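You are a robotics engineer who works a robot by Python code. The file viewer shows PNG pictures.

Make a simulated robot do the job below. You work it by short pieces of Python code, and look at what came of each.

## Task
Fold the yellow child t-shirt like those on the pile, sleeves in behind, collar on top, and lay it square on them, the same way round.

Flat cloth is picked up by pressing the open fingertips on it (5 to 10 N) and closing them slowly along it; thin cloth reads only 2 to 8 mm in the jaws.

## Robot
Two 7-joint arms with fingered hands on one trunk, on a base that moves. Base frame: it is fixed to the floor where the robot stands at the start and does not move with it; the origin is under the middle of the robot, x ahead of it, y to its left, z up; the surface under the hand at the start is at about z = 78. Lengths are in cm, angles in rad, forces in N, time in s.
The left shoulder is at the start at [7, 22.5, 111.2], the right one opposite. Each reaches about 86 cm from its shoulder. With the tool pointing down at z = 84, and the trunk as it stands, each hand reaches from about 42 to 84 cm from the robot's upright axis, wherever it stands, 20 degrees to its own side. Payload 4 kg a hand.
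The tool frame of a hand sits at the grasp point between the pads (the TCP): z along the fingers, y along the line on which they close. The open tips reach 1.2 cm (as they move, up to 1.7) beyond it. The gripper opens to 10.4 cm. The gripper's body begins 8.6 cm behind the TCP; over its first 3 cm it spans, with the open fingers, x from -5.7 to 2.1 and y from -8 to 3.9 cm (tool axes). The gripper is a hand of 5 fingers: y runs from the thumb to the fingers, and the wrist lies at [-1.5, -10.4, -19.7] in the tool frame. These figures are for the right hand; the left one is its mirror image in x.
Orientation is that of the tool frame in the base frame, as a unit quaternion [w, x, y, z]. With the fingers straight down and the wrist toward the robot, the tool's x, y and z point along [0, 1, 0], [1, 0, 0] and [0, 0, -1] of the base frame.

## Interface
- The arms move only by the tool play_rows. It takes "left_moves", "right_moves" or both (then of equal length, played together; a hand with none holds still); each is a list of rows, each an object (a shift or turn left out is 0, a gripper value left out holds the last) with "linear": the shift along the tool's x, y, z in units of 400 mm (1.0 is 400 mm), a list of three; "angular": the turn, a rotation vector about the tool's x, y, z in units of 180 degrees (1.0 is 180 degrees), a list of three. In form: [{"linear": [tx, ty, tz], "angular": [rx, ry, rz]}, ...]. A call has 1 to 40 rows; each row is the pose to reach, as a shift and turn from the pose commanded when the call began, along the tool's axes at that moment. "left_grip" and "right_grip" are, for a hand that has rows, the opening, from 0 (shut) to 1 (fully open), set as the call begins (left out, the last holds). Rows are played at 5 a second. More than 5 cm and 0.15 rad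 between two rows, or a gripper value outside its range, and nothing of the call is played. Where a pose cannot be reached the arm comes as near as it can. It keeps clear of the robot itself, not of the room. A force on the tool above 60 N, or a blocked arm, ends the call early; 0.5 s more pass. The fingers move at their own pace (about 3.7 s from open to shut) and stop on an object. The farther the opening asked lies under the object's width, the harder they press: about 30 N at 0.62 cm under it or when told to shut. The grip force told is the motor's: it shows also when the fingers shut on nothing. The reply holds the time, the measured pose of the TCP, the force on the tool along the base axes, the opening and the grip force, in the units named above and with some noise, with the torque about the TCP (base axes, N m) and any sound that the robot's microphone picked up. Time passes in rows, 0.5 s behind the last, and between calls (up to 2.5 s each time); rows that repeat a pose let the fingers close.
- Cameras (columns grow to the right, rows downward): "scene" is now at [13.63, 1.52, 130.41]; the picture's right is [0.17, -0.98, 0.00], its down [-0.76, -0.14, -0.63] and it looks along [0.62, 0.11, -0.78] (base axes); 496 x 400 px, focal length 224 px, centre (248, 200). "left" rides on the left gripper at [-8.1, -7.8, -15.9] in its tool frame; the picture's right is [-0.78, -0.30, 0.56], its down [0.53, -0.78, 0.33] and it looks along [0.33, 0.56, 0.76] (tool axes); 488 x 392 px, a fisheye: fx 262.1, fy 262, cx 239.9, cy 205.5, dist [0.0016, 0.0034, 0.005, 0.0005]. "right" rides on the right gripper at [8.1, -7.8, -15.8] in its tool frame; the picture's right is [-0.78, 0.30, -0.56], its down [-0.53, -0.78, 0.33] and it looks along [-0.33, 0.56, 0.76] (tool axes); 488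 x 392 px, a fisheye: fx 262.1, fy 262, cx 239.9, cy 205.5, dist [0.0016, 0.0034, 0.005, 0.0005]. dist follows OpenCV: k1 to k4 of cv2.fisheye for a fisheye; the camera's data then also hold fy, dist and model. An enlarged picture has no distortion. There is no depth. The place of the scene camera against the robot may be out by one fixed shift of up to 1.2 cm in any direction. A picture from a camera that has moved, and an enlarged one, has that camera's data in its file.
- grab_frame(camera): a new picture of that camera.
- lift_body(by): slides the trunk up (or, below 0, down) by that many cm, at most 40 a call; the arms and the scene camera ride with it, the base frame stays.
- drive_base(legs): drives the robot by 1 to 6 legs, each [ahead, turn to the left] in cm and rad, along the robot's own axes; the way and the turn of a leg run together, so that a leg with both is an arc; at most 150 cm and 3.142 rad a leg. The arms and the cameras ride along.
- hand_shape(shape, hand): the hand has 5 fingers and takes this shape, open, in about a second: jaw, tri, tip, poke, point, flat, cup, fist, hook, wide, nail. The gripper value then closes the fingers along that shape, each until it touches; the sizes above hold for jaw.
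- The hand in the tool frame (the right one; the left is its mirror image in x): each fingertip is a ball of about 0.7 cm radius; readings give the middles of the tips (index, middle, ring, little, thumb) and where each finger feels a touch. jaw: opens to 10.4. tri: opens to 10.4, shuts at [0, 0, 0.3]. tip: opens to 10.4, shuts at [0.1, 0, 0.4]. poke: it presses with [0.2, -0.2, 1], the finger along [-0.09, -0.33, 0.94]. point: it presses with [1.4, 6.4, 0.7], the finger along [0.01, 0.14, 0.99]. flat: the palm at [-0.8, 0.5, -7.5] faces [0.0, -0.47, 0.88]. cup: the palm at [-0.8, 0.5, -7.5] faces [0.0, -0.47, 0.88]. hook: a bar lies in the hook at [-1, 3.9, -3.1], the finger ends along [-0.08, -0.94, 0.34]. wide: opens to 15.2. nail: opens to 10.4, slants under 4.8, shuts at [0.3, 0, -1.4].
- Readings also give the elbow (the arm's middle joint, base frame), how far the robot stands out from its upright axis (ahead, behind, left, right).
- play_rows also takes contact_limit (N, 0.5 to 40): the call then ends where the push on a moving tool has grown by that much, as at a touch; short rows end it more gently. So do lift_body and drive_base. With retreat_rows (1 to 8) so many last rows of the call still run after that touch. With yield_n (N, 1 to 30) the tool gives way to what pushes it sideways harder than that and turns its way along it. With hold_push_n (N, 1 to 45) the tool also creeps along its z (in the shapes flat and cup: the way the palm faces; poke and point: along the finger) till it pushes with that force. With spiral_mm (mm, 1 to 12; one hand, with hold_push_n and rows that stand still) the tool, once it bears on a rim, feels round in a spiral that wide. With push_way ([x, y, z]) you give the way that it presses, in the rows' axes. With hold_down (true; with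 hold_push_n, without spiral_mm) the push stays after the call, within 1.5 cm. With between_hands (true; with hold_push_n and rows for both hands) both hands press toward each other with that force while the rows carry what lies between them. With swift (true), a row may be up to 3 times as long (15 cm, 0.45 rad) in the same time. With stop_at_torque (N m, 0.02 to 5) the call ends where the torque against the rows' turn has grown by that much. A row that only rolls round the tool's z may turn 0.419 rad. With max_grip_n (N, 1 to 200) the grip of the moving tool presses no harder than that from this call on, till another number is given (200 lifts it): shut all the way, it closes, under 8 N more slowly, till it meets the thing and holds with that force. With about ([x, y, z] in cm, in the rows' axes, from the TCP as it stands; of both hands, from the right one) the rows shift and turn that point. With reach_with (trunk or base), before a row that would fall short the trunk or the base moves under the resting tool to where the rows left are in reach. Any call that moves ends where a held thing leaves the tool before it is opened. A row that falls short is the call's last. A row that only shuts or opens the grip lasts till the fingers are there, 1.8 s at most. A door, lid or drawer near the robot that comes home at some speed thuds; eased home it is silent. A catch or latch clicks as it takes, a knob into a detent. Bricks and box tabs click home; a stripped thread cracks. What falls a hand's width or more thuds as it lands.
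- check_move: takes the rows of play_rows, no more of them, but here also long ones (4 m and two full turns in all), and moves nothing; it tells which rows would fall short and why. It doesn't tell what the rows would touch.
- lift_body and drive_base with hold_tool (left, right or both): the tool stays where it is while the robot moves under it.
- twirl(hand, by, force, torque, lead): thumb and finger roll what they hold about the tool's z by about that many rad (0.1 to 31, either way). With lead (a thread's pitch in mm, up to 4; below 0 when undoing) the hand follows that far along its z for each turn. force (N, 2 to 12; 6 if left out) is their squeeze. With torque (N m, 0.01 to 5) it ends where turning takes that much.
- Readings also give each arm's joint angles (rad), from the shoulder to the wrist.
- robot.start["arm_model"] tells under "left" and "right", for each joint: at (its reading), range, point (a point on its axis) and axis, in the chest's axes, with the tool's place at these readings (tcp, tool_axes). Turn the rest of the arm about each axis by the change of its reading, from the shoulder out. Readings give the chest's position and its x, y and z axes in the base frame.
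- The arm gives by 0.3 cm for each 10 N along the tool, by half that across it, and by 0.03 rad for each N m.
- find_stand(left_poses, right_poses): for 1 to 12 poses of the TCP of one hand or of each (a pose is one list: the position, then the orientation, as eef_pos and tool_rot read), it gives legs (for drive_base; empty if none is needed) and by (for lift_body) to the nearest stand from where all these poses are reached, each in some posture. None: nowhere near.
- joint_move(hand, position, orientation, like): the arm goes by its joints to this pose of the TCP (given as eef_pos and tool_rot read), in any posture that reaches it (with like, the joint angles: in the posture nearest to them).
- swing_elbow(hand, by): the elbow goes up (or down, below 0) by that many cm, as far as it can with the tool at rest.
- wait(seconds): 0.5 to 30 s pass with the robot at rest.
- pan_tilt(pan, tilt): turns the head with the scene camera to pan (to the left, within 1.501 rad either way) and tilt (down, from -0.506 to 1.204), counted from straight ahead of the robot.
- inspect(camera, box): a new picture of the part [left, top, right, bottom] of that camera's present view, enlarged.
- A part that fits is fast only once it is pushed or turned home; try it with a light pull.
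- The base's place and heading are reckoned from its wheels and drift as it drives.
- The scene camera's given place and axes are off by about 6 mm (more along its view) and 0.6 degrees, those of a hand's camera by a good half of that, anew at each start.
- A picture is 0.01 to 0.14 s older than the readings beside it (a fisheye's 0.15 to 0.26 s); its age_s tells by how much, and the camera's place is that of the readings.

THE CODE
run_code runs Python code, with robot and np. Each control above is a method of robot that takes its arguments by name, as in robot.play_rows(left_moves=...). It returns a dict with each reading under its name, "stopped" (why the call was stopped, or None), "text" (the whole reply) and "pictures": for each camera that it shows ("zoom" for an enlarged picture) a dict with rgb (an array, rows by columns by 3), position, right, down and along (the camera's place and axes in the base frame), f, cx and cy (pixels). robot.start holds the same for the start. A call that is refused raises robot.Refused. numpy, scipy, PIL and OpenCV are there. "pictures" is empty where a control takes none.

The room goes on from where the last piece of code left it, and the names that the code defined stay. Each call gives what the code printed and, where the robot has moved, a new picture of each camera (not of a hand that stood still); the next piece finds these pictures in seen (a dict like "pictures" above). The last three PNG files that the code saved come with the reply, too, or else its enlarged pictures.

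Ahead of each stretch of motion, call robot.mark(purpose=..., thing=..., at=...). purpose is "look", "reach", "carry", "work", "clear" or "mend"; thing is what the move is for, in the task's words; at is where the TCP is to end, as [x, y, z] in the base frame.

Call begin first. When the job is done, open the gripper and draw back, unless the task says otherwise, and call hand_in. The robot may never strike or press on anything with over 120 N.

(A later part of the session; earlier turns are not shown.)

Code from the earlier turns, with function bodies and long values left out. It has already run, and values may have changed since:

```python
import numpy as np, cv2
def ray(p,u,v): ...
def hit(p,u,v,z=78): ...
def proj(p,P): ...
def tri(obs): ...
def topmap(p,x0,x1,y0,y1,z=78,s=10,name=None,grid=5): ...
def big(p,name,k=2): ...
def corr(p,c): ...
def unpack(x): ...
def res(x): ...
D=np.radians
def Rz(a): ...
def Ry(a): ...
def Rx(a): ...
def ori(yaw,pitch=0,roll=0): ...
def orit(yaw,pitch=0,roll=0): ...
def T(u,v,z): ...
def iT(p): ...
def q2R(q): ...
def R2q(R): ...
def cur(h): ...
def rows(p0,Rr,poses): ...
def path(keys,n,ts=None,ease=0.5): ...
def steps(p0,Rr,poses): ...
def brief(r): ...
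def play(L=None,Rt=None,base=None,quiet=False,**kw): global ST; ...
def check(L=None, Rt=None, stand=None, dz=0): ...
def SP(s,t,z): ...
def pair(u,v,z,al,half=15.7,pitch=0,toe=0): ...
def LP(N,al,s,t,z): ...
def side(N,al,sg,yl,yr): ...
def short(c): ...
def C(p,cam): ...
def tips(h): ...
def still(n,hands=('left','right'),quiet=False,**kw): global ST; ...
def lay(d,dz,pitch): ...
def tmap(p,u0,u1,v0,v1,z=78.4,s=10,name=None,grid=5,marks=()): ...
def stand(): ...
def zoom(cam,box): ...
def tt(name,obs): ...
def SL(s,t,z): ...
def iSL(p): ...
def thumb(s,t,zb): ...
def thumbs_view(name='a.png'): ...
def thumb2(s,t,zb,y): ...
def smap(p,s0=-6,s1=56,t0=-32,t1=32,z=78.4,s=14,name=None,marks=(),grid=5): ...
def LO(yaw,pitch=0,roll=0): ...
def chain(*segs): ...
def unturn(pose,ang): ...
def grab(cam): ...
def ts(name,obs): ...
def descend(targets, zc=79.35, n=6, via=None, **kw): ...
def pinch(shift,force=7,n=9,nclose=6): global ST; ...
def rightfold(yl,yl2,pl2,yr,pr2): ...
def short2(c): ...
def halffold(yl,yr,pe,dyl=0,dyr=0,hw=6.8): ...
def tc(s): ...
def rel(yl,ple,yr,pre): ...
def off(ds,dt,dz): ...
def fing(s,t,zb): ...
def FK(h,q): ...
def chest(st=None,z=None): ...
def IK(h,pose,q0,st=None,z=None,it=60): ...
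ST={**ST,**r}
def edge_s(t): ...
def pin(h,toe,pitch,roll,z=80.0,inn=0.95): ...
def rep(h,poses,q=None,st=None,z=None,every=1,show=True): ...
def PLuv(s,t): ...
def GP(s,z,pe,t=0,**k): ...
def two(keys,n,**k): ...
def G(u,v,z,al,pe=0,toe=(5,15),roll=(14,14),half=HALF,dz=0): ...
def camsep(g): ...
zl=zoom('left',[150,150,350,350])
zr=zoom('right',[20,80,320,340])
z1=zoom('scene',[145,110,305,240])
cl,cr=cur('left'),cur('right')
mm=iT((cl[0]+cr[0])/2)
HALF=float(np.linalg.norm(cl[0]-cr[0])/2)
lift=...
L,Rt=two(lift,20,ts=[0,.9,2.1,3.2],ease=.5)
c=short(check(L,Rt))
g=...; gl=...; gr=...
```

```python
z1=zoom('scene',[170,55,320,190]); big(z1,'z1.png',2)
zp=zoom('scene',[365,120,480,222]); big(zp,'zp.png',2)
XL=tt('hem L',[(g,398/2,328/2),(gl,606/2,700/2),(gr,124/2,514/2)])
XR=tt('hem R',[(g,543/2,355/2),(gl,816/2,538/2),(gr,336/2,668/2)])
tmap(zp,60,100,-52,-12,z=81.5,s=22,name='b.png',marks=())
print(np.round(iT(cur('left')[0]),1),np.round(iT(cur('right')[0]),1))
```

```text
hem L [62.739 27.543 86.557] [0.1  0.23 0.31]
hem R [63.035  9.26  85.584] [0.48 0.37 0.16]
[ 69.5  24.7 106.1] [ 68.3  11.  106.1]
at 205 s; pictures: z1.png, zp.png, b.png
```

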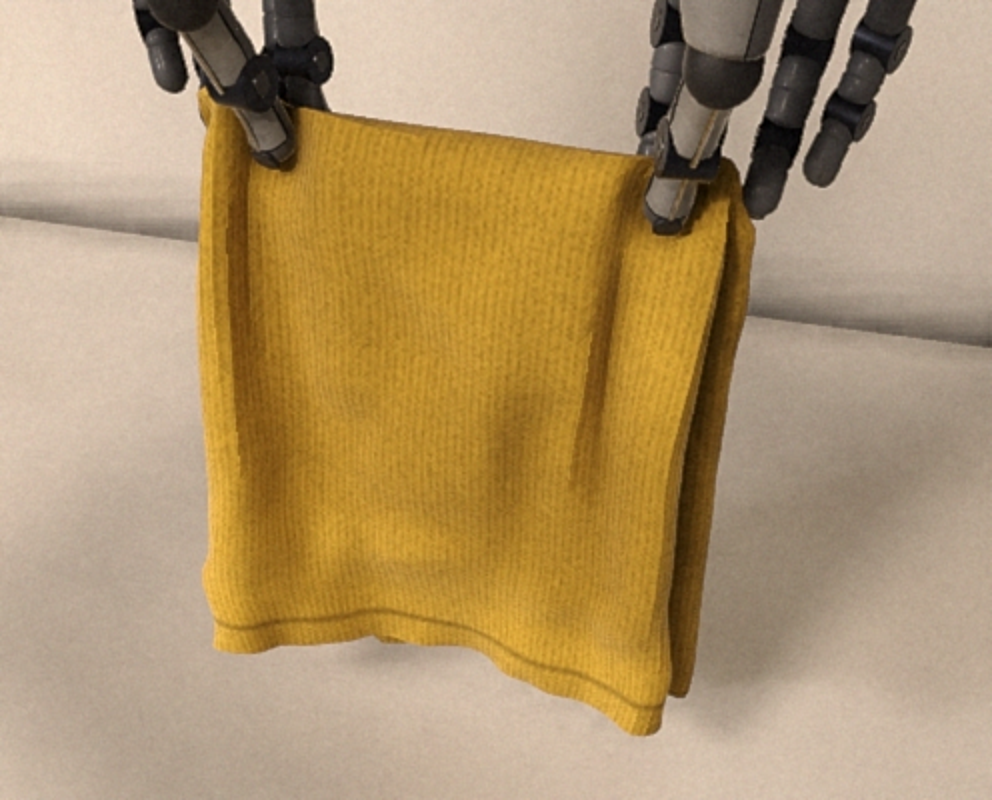

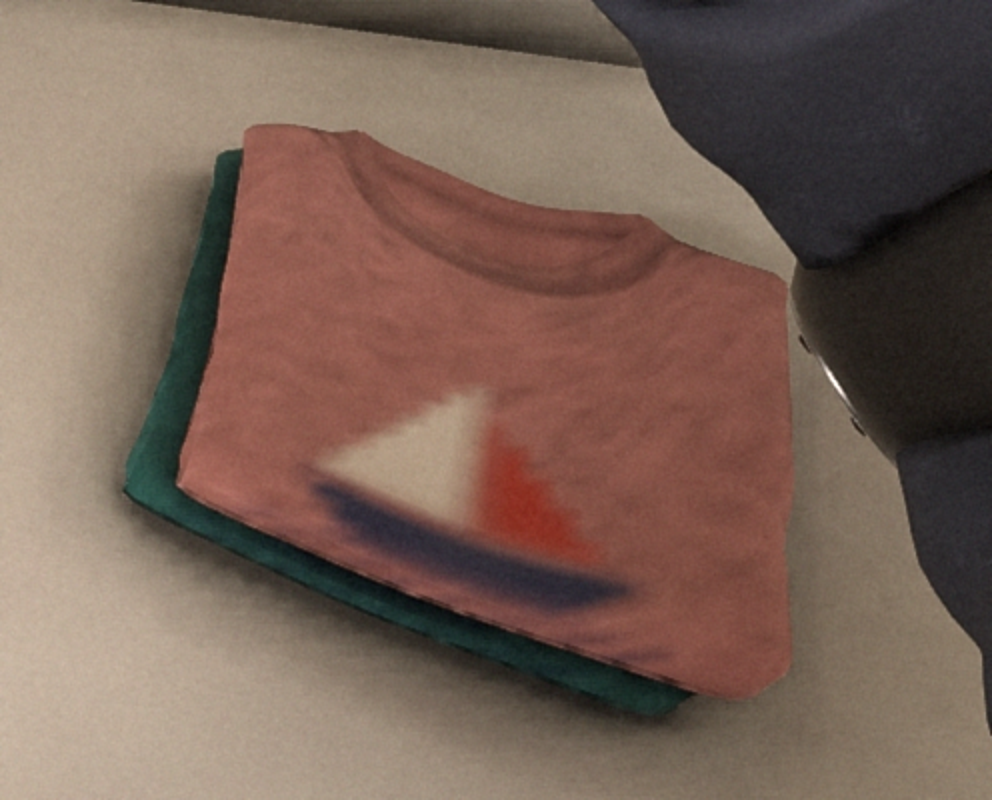

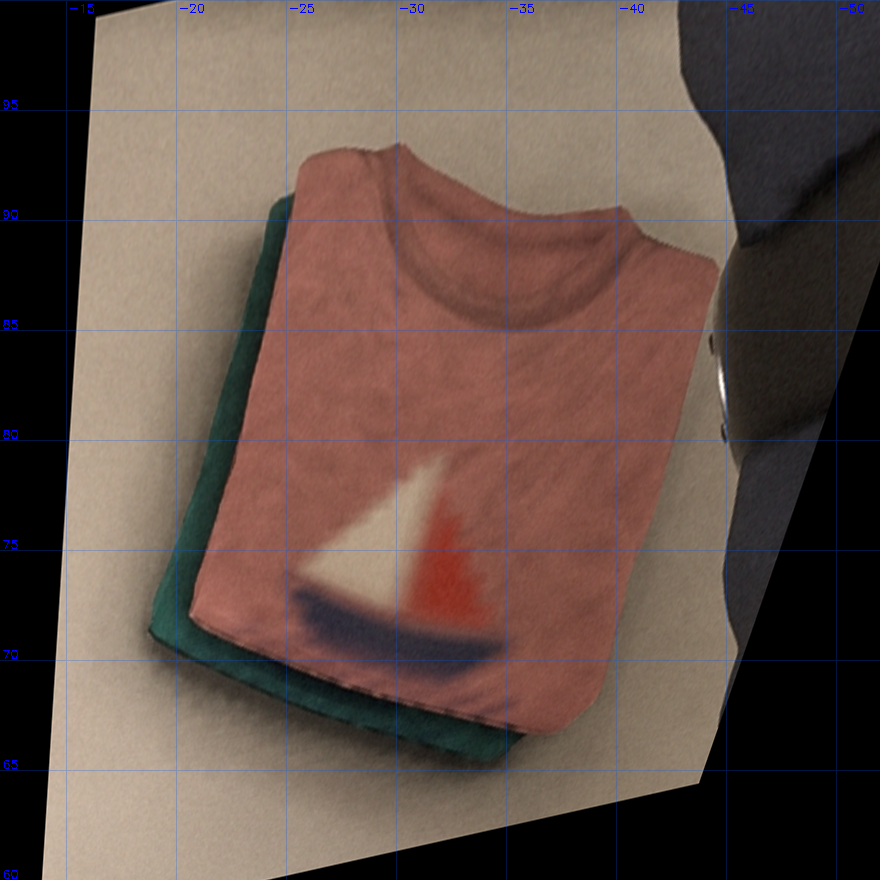

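```python
robot.mark(purpose='carry',thing='folded yellow t-shirt',at=[float(x) for x in T(82,-3,106)])
r=robot.drive_base(legs=[[11.0,-0.47]]);ST={**ST,**r};brief(r);print(stand())
g=grab('scene');big(g,'scene.png')
gl=grab('left'); big(gl,'gl.png')
gr=grab('right'); big(gr,'gr.png')
```

```text
stopped: None
left pos [78.41, -29.73, 106.07] table [ 83.704  -5.068 106.07 ] F [0.5, -0.8, 0.3] w 0.0 gf 29.8 elbow [75.7, 11.9, 112.6]
right pos [67.79, -38.64, 106.05] table [ 76.214 -16.733 106.05 ] F [0.9, 1.9, -2.2] w 0.0 gf 30.2 elbow [35.0, -52.7, 108.0]
base [23.53, -4.58, -0.669] chest [23.43, -4.58, 111.23]
  | left_fingertips: [[-0.77, 0.44, 0.57], [0.81, 0.63, 0.5], [2.73, -0.01, 0.07], [4.34, 0.06, -1.21], [-0.15, -1.11, 0.35]]
  | right_fingertips: [[0.77, 0.68, 0.43], [-0.59, 0.64, 0.63], [-2.7, 0.04, -0.09], [-4.3, 0.13, -1.2], [0.21, -0.99, 0.35]]
(array([23.827,  2.624]), np.float64(-21.030876494252073))
at 209 s; pictures: scene, right, left, scene.png, gl.png, gr.png
```

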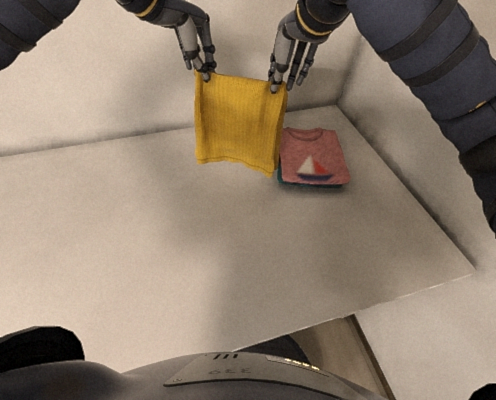

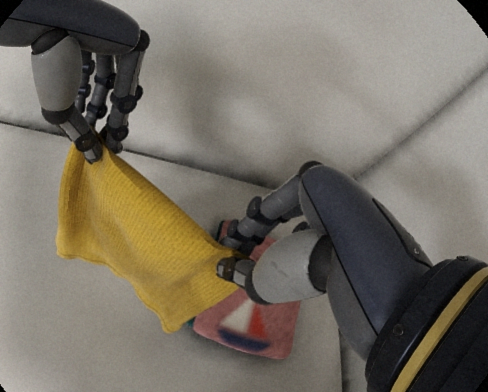

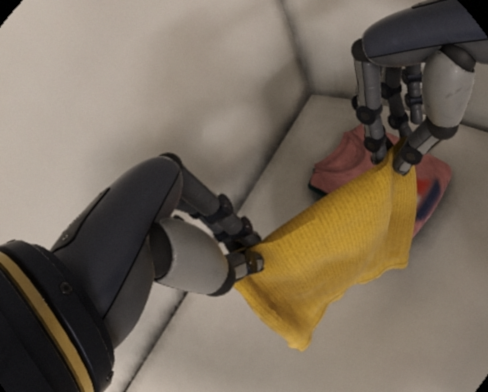

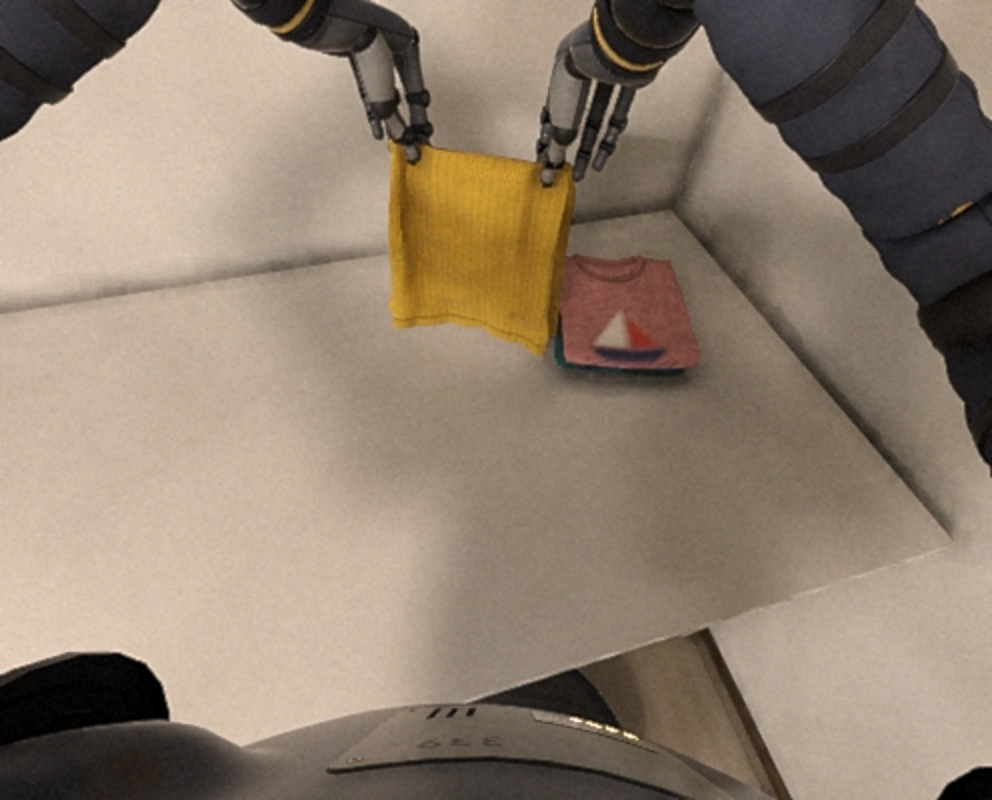

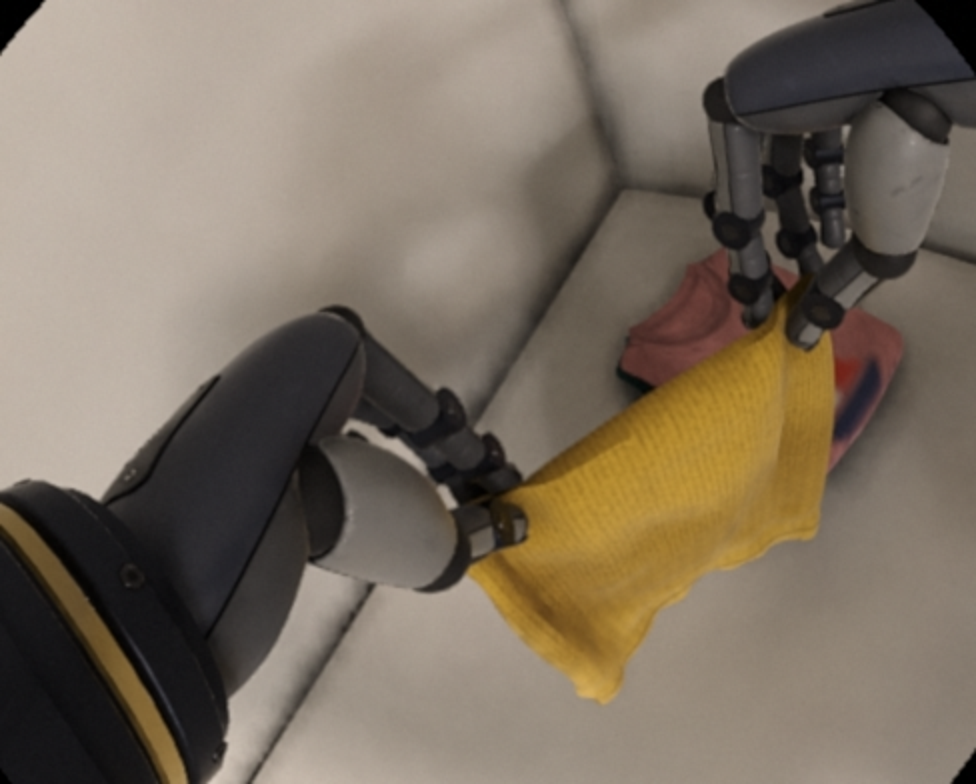

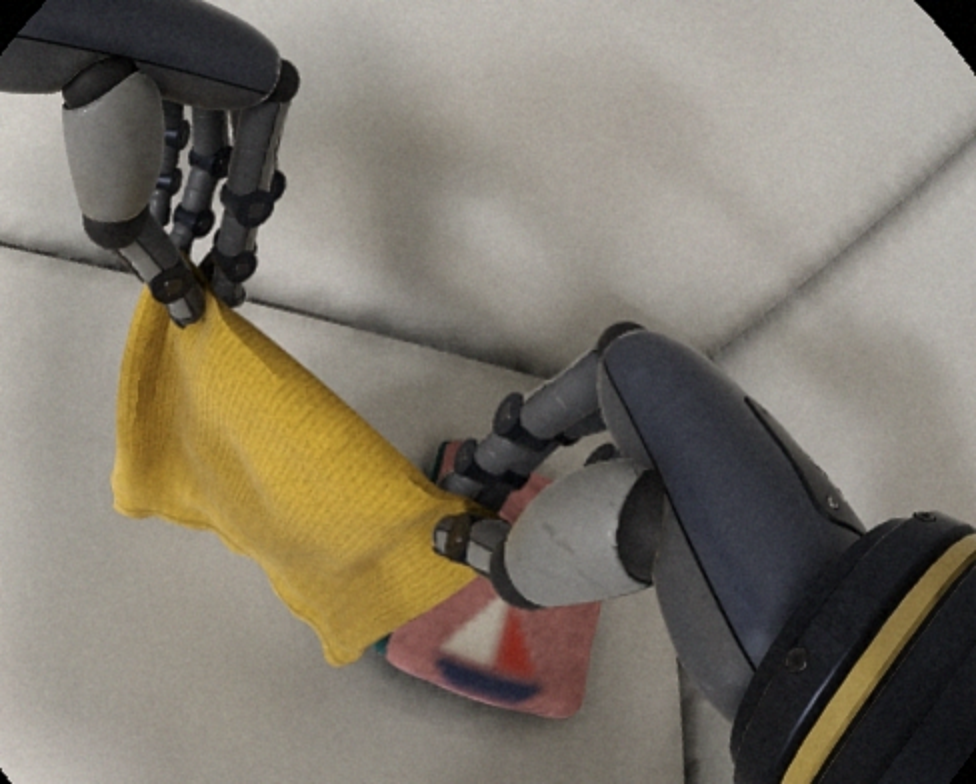

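```python
zp=zoom('scene',[268,116,362,196]); big(zp,'zp.png',2)
zr=zoom('right',[170,205,320,370]); big(zr,'zr.png',2)
zl=zoom('left',[295,110,465,250]); big(zl,'zl.png',2)
for nm,px in [('table NR',(949,538)),('table FR',(672,209))]:
    print(nm,np.round(iT(hit(g,px[0]/2,px[1]/2,78.1)),1))
for px in [(707,632),(778,798)]:
    print('skirting top',np.round(iT(hit(g,px[0]/2,px[1]/2,8)),1))
for px in [(676,632),(760,798)]:
    print('floor line',np.round(iT(hit(g,px[0]/2,px[1]/2,0)),1))
tt('table FR',[(g,672/2,209/2),(gl,622/2,190/2)])
```

```text
table NR [ 38.9 -55.2  78.1]
table FR [105.9 -55.7  78.1]
skirting top [ 38.7 -55.1   8. ]
skirting top [  7.9 -53.3   8. ]
floor line [ 40.9 -51.    0. ]
floor line [  7. -53.   0.]
table FR [105.933 -55.648  77.904] [0.17 0.17]
at 209 s; pictures: zp.png, zr.png, zl.png
```

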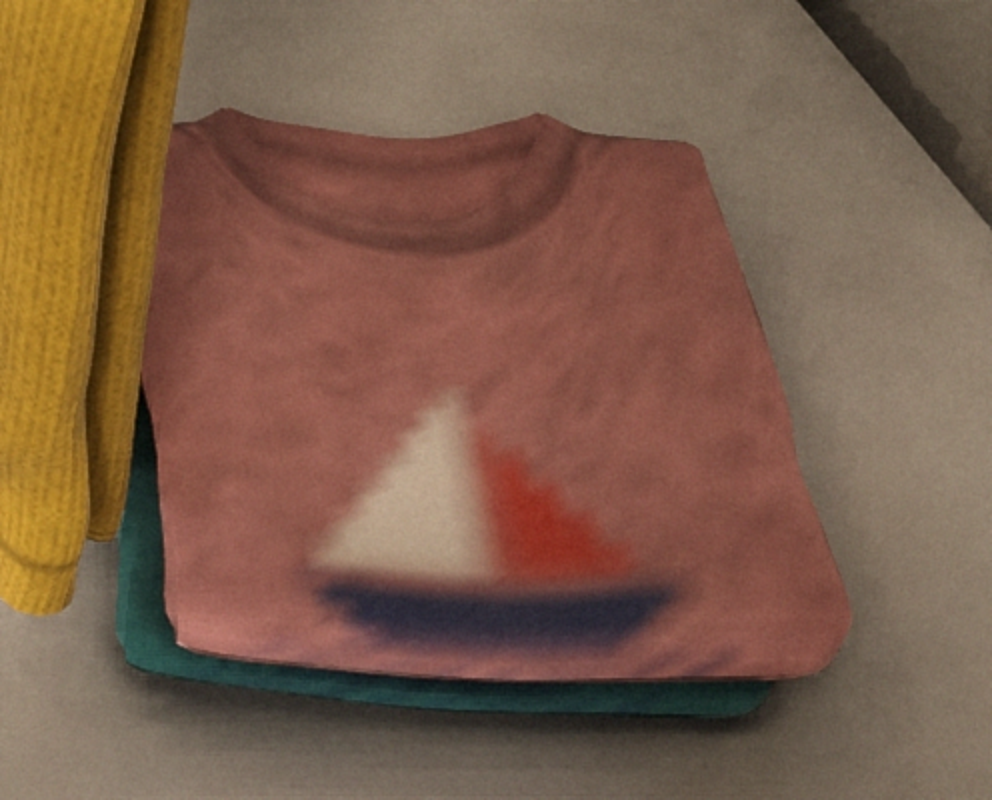

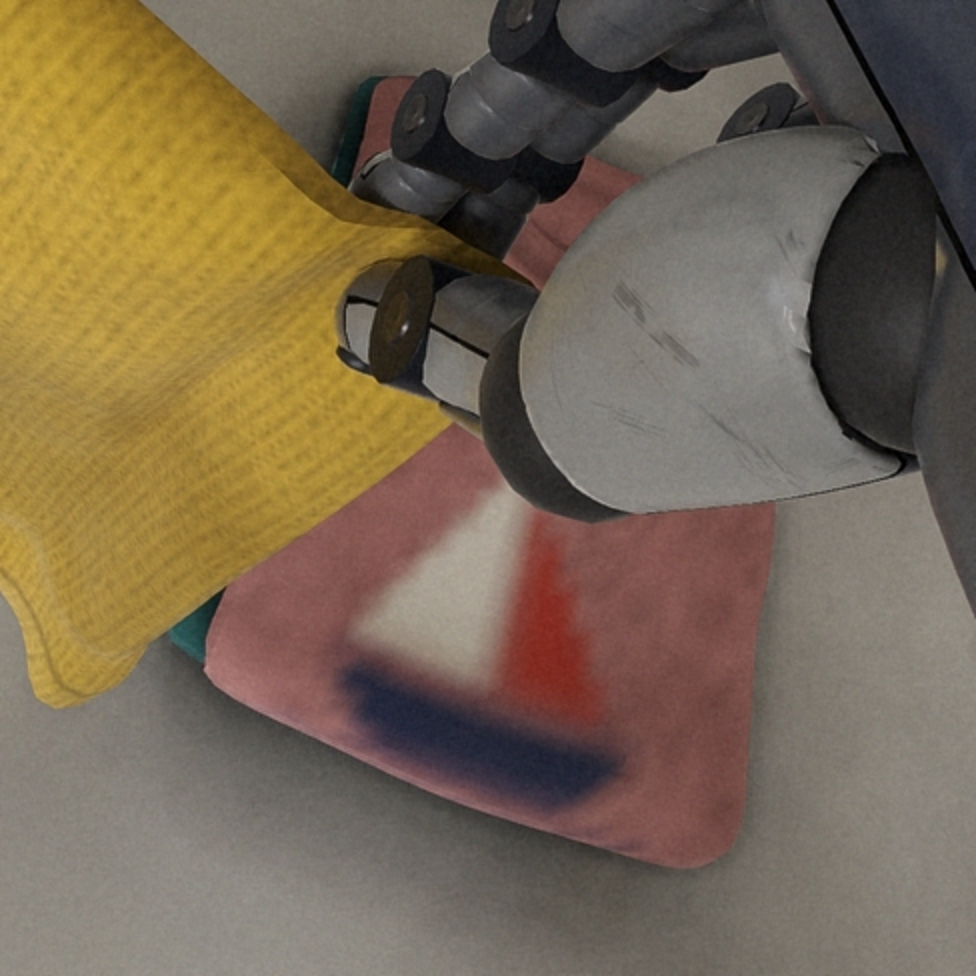

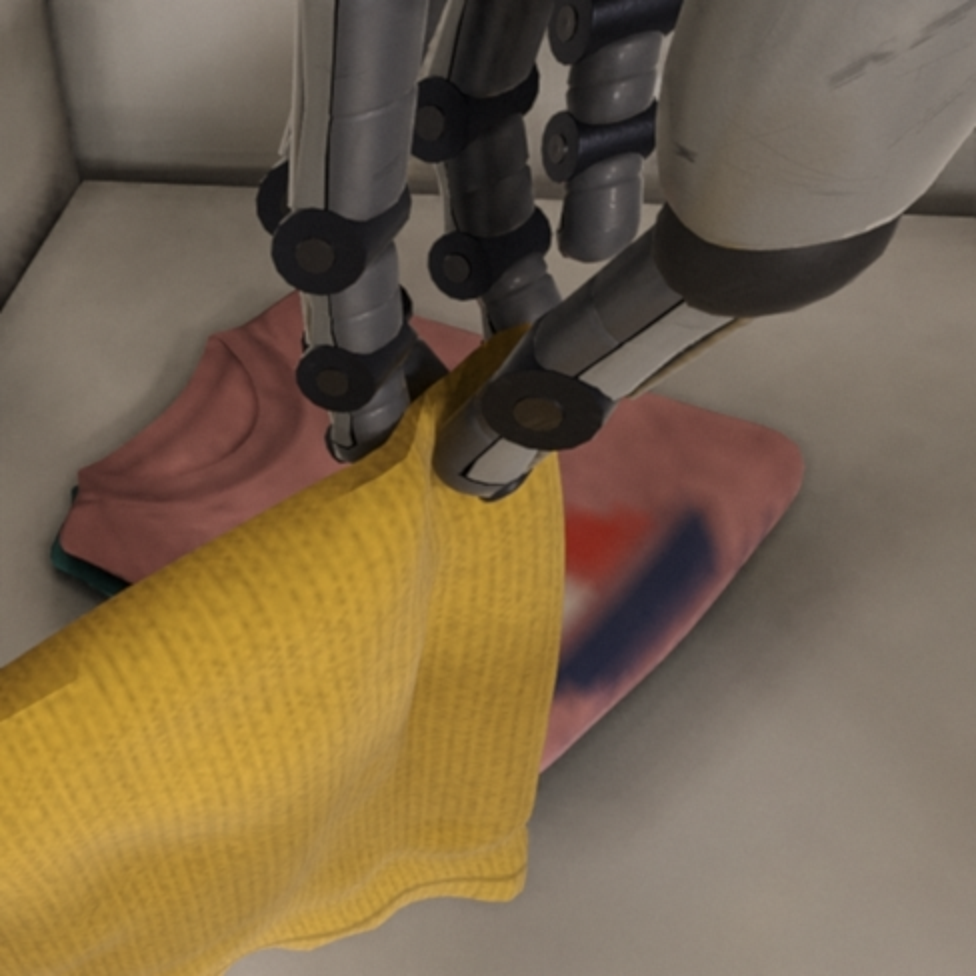

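```python
tt('neck L',[(zp,225/2,108/2),(zl,79/2,470/2)])
tt('neck R',[(zp,541/2,114/2),(zl,212/2,336/2)])
tt('NL',[(zp,178/2,643/2),(zr,206/2,668/2)])
tt('hull R',[(zp,686/2,590/2),(zr,628/2,766/2),(zl,698/2,500/2)])
tt('hull L',[(zp,316/2,590/2),(zr,340/2,672/2)])
tt('sail L',[(zp,308/2,566/2),(zr,348/2,636/2)])
tt('red R',[(zp,636/2,570/2),(zr,602/2,724/2),(zl,652/2,516/2)])
tt('NR',[(zp,838/2,660/2),(zr,724/2,856/2),(zl,800/2,452/2)])
tt('yellow shoulder R?',[(zp,104/2,540/2),(zl,526/2,828/2)])
tt('hem R',[(zp,45/2,612/2),(zl,518/2,892/2),(zr,60/2,706/2)])
tmap(zp,60,100,-52,-12,z=81.5,s=22,name='a.png')
tmap(zr,60,100,-52,-12,z=81.5,s=22,name='b.png')
tmap(zl,60,100,-52,-12,z=81.5,s=22,name='c.png')
```

```text
neck L [ 93.59  -30.31   81.458] [0.03 0.03]
neck R [ 90.666 -40.362  81.43 ] [0. 0.]
NL [ 72.243 -20.683  81.398] [0.04 0.04]
hull R [ 69.709 -34.302  82.454] [0.06 0.2  0.16]
hull L [ 72.138 -24.413  82.597] [0.07 0.07]
sail L [ 73.112 -24.641  82.465] [0.04 0.04]
red R [ 70.855 -33.46   82.242] [0.05 0.11 0.06]
NR [ 67.199 -38.183  81.357] [0.15 0.07 0.21]
yellow shoulder R? [ 71.535 -17.528  87.057] [0.15 0.15]
hem R [ 71.064 -15.977  85.342] [0.16 0.11 0.05]
at 209 s; pictures: a.png, b.png, c.png
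```

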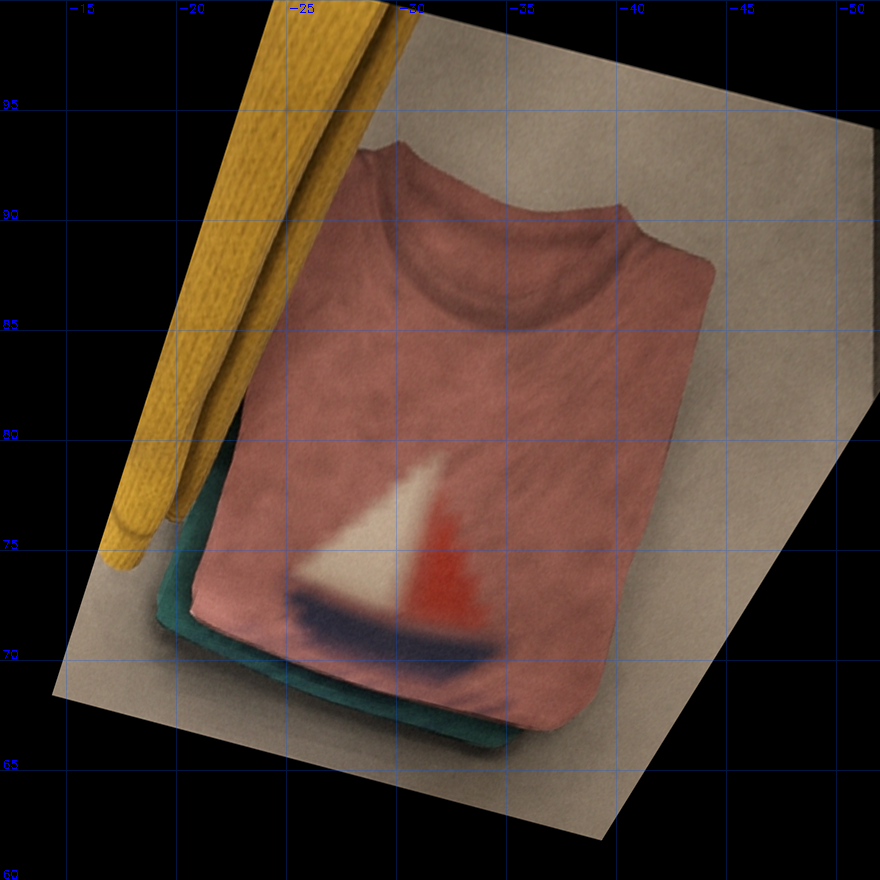

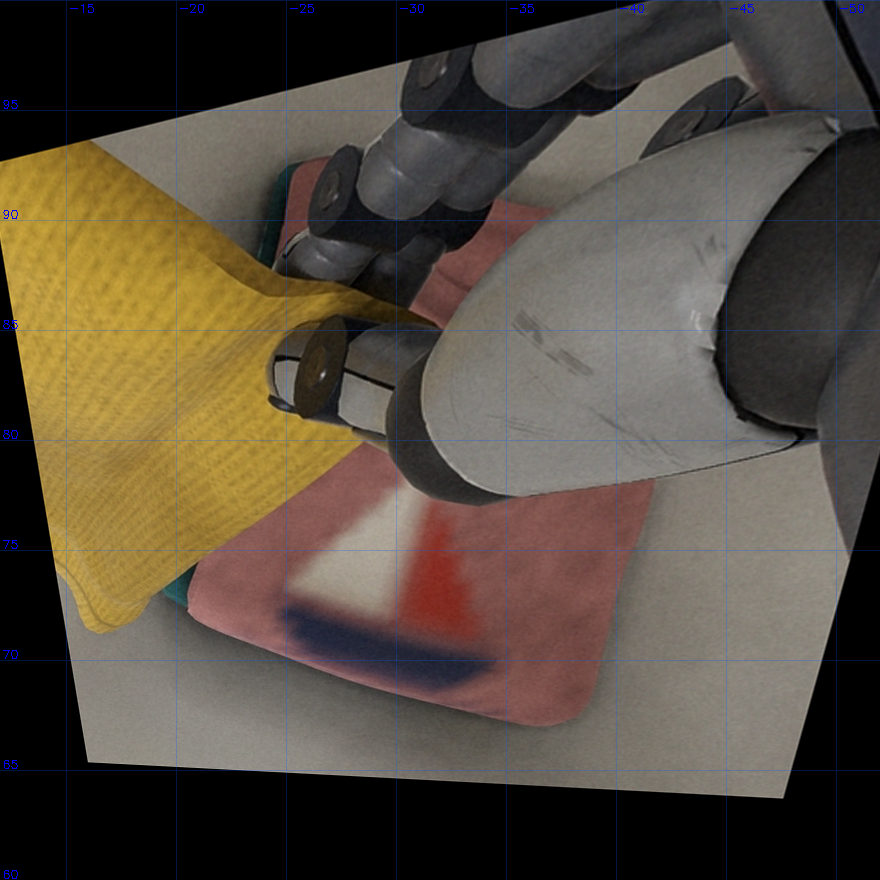

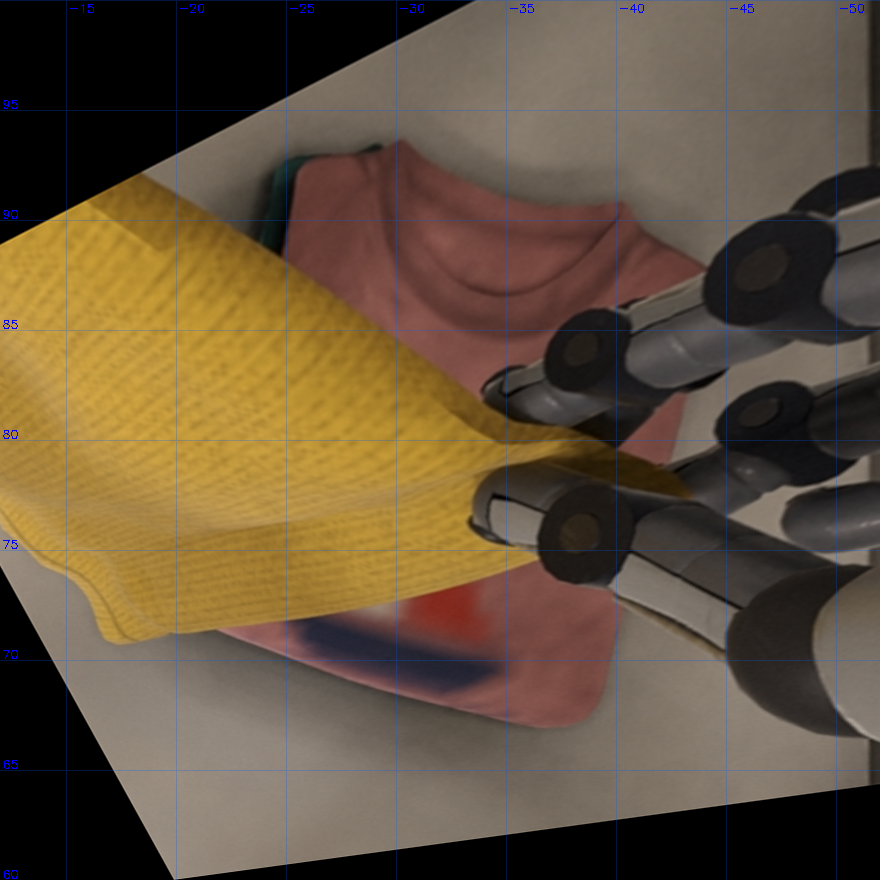

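```python
PO=np.array([69.25,-29.2]);PA=-14.5
def iPL(p):
    x=iT(p);d=x[:2]-PO;return np.array([d@[np.cos(D(PA)),np.sin(D(PA))],d@[-np.sin(D(PA)),np.cos(D(PA))],x[2]])
def PL(s,t,z): return T(*PLuv(s,t),z)
def tp(name,obs):
    X,e=tri(obs);print(name,np.round(iPL(X),1),np.round(e,2));return X
cl,cr=cur('left'),cur('right')
kw=dict(toe=(10,5),roll=(19,10),half=HALF)
print(camsep(GP(2,83,45,**kw)),iPL(cl[0]),iPL(cr[0]))
k=[[cl,cr],G(88,-22,110,-24,30,toe=(8,11),roll=(16,12),half=HALF),GP(29,109,48,t=1,**kw),GP(31,106,52,**kw)]
L,Rt=two(k,22,ts=[0,1,2,2.45],ease=.6)
k2=[GP(31,106,52,**kw),GP(30.5,101,52,**kw),GP(24,100.5,52,**kw),GP(17,100,52,**kw),GP(9,93,52,**kw),GP(1.8,84,50,**kw)]
L2,R2=two(k2,18,ts=range(6),ease=0)
print(short(check(L+L2,Rt+R2)),steps(*cl,L),steps(*cr,Rt))
q=rep('left',L,every=6);rep('left',L2,q,every=3);q=rep('right',Rt,every=6);rep('right',R2,q,every=3)
```

```text
7.7 [  7.951  26.982 106.07 ] [  3.62   13.814 106.05 ]
every row is in reach (np.float64(2.6544128999820757), 0.047192507413997616) (np.float64(3.0010341150401123), 0.047272932654211904)
left 5 [ 1.62  0.69 -1.21  1.64  1.22 -1.16  0.77] 0.0 [ 70.  30. 113.] [ 79.   3. 125.]
left 11 [ 1.6   0.41 -1.28  1.35  0.83 -0.93  0.92] 0.0 [ 71.  21. 113.] [ 81.  -7. 122.]
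left 17 [ 1.55  0.12 -1.32  0.93  0.45 -0.67  1.08] 0.0 [ 70.  11. 111.] [ 84. -16. 116.]
left 21 [ 1.5   0.09 -1.32  0.86  0.31 -0.59  1.16] 0.0 [ 69.  10. 109.] [ 85. -17. 113.]
left 2 [ 1.41  0.1  -1.32  0.89  0.17 -0.57  1.26] 0.0 [ 69.  11. 106.] [ 84. -17. 108.]
left 5 [ 1.36  0.19 -1.31  1.15  0.1  -0.73  1.31] 0.0 [ 70.  14. 105.] [ 80. -16. 108.]
left 8 [ 1.3   0.27 -1.31  1.45  0.05 -0.93  1.36] 0.0 [ 70.  16. 103.] [ 75. -14. 107.]
left 11 [ 1.24  0.32 -1.33  1.69 -0.03 -1.11  1.41] 0.0 [ 70.  18. 101.] [ 69. -12. 106.]
left 14 [ 1.08  0.34 -1.41  1.85 -0.23 -1.23  1.51] 0.0 [68. 20. 96.] [ 62. -11.  99.]
left 17 [ 0.91  0.34 -1.52  1.9  -0.42 -1.3   1.6 ] 0.0 [65. 21. 92.] [57. -9. 92.]
right 5 [ 1.46  0.38 -0.97  1.68  0.81 -1.56  0.97] 0.0 [ 47. -42. 109.] [ 66. -23. 125.]
right 11 [ 1.4   0.47 -0.94  1.41  0.73 -1.08  0.65] 0.0 [ 45. -44. 107.] [ 71. -34. 122.]
right 17 [ 1.37  0.43 -0.92  1.    0.86 -0.58  0.28] 0.0 [ 46. -43. 106.] [ 76. -43. 116.]
right 21 [ 1.33  0.41 -0.92  0.95  0.85 -0.46  0.25] 0.0 [ 46. -43. 105.] [ 76. -44. 113.]
right 2 [ 1.24  0.42 -0.91  0.97  0.79 -0.39  0.28] 0.0 [ 45. -43. 102.] [ 76. -44. 108.]
right 5 [ 1.11  0.52 -0.83  1.23  0.62 -0.49  0.44] 0.0 [ 42. -45.  99.] [ 72. -43. 108.]
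right 8 [ 0.96  0.64 -0.74  1.55  0.5  -0.61  0.57] 0.0 [ 37. -47.  97.] [ 66. -41. 107.]
right 11 [ 0.79  0.75 -0.67  1.81  0.4  -0.68  0.69] 0.0 [ 32. -48.  95.] [ 60. -40. 106.]
right 14 [ 0.46  0.82 -0.56  2.    0.19 -0.61  0.82] 0.0 [ 25. -47.  91.] [ 54. -38.  99.]
right 17 [ 0.13  0.81 -0.45  2.07 -0.03 -0.5   0.9 ] 0.0 [ 18. -44.  88.] [ 48. -37.  92.]
at 209 s; pictures: scene
```

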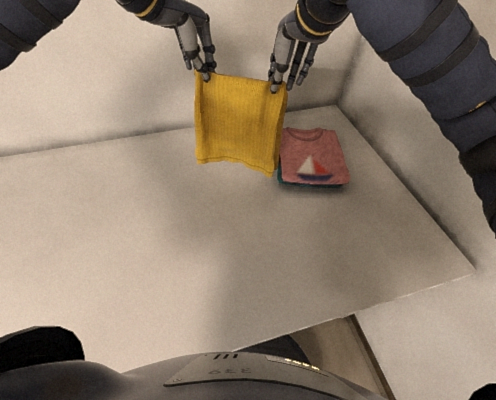

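```python
robot.mark(purpose='carry',thing='folded yellow t-shirt',at=[float(x) for x in GP(1.8,84,50,**kw)[0][0]])
r=play(L,Rt)
print('elbows',np.round(iT(np.array(ST['left_elbow'])),0),np.round(iT(np.array(ST['right_elbow'])),0))
g=grab('scene');big(g,'scene.png')
gl=grab('left'); big(gl,'gl.png')
gr=grab('right'); big(gr,'gr.png')
```

```text
stopped: None
left pos [87.38, -59.01, 105.91] table [100.975 -30.356 105.91 ] F [-0.3, 2.4, 4.8] w 0.0 gf 30.1 elbow [69.3, -11.0, 109.3]
right pos [80.07, -70.83, 106.02] table [ 97.511 -43.815 106.02 ] F [-0.3, 2.1, -1.0] w 0.0 gf 30.2 elbow [31.5, -54.5, 104.8]
base [23.53, -4.58, -0.669] chest [23.42, -4.64, 111.16]
  | left_fingertips: [[-0.7, 0.63, 0.49], [0.73, 0.53, 0.57], [2.73, -0.01, 0.07], [4.34, 0.06, -1.21], [-0.22, -0.99, 0.29]]
  | right_fingertips: [[0.86, 0.82, 0.53], [-0.61, 0.94, 0.66], [-2.7, 0.04, -0.09], [-4.3, 0.13, -1.2], [0.28, -0.79, 0.28]]
  | left joints allow a turn about the tool's z of: [0.349, -0.873]
  | right joints allow a turn about the tool's z of: [1.571, 0.0]
elbows [ 69.  10. 109.] [ 46. -43. 105.]
at 214 s; pictures: scene, right, left, scene.png, gl.png, gr.png
```

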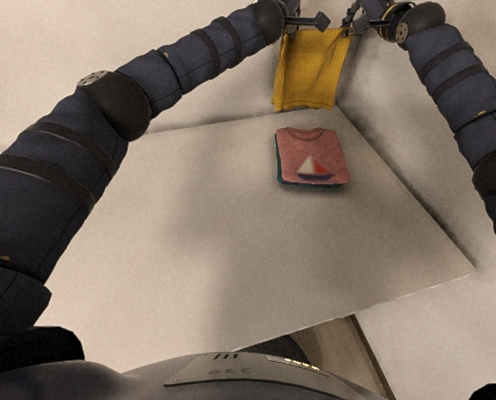

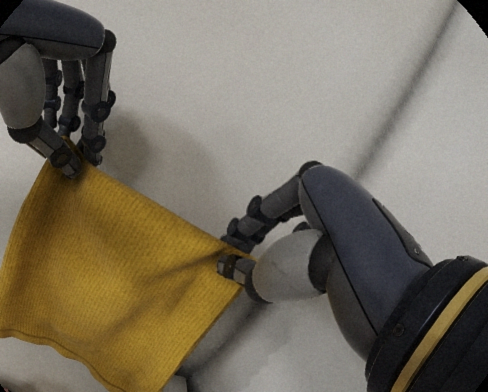

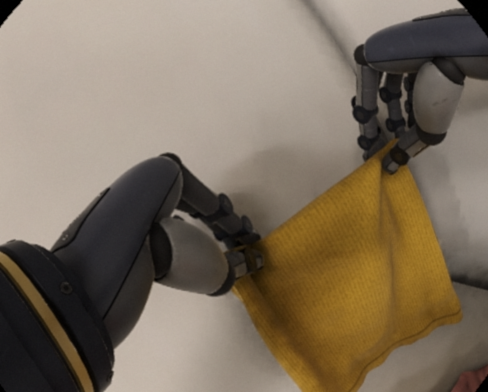

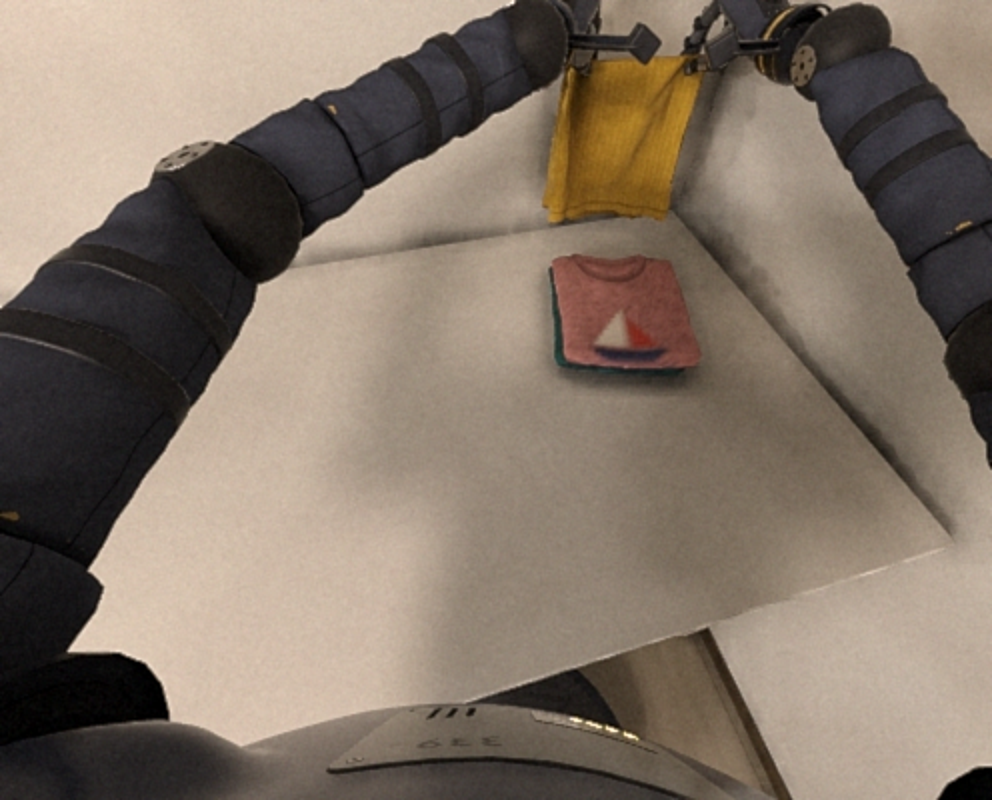

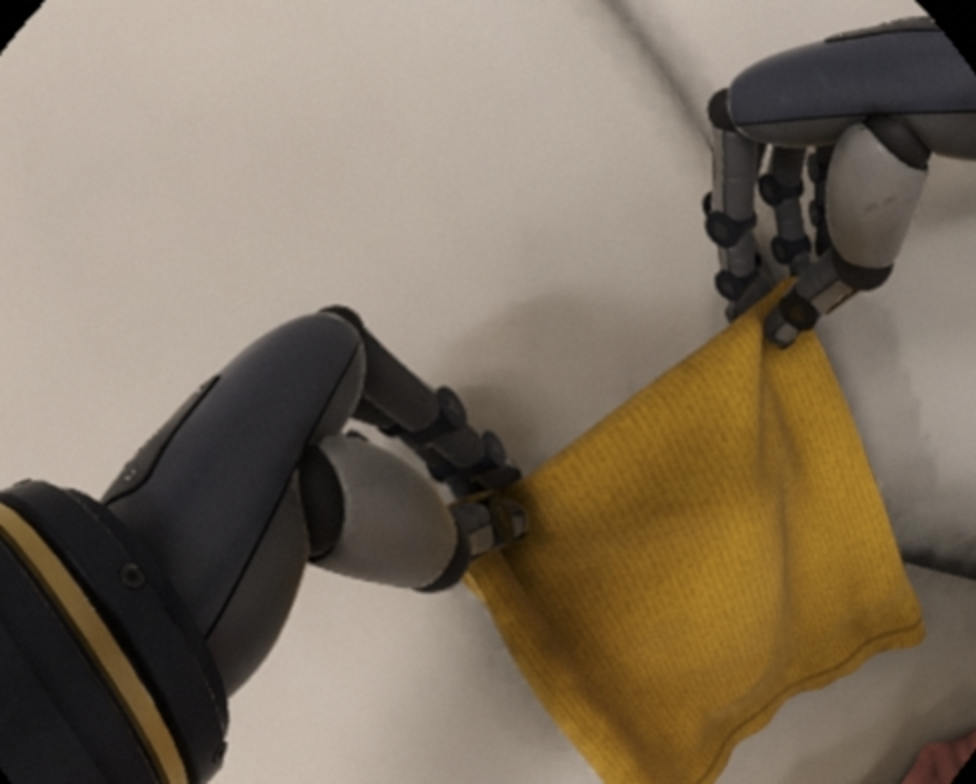

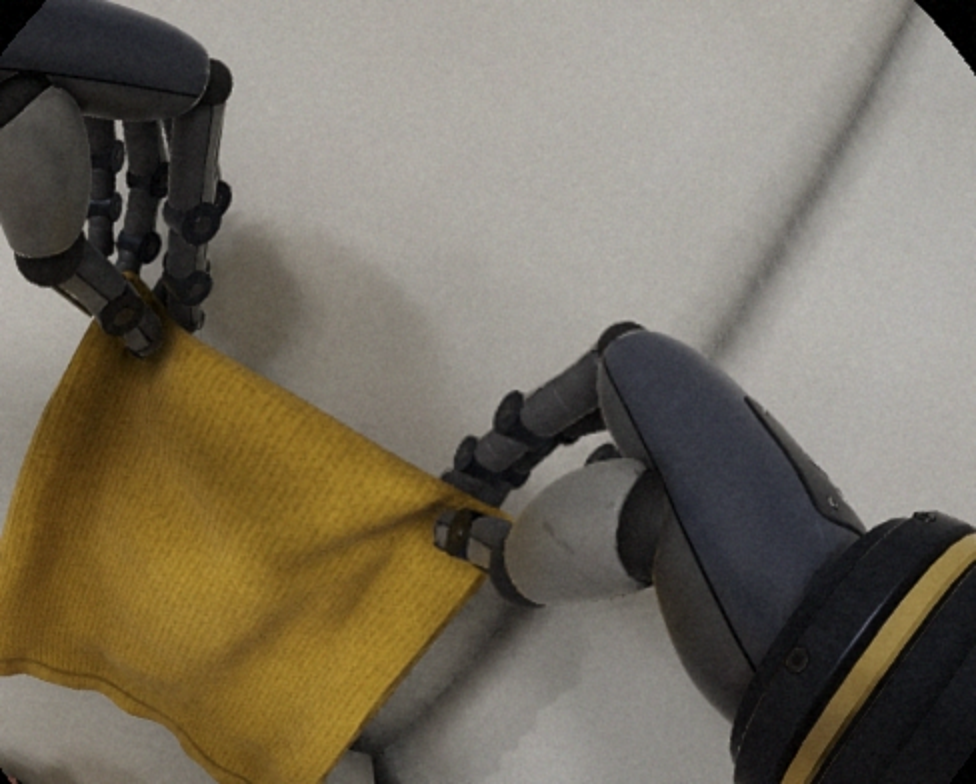

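```python
zp=zoom('scene',[245,10,375,150]); big(zp,'zp.png',2)
zl=zoom('left',[300,230,480,392]); big(zl,'zl.png',2)
zr=zoom('right',[0,240,190,392]); big(zr,'zr.png',2)
tp('hem R',[(g,664/2,219/2),(gl,921/2,640/2)])
```

```text
hem R [27.2 -8.9 85.5] [0.24 0.24]
at 214 s; pictures: zp.png, zl.png, zr.png
```

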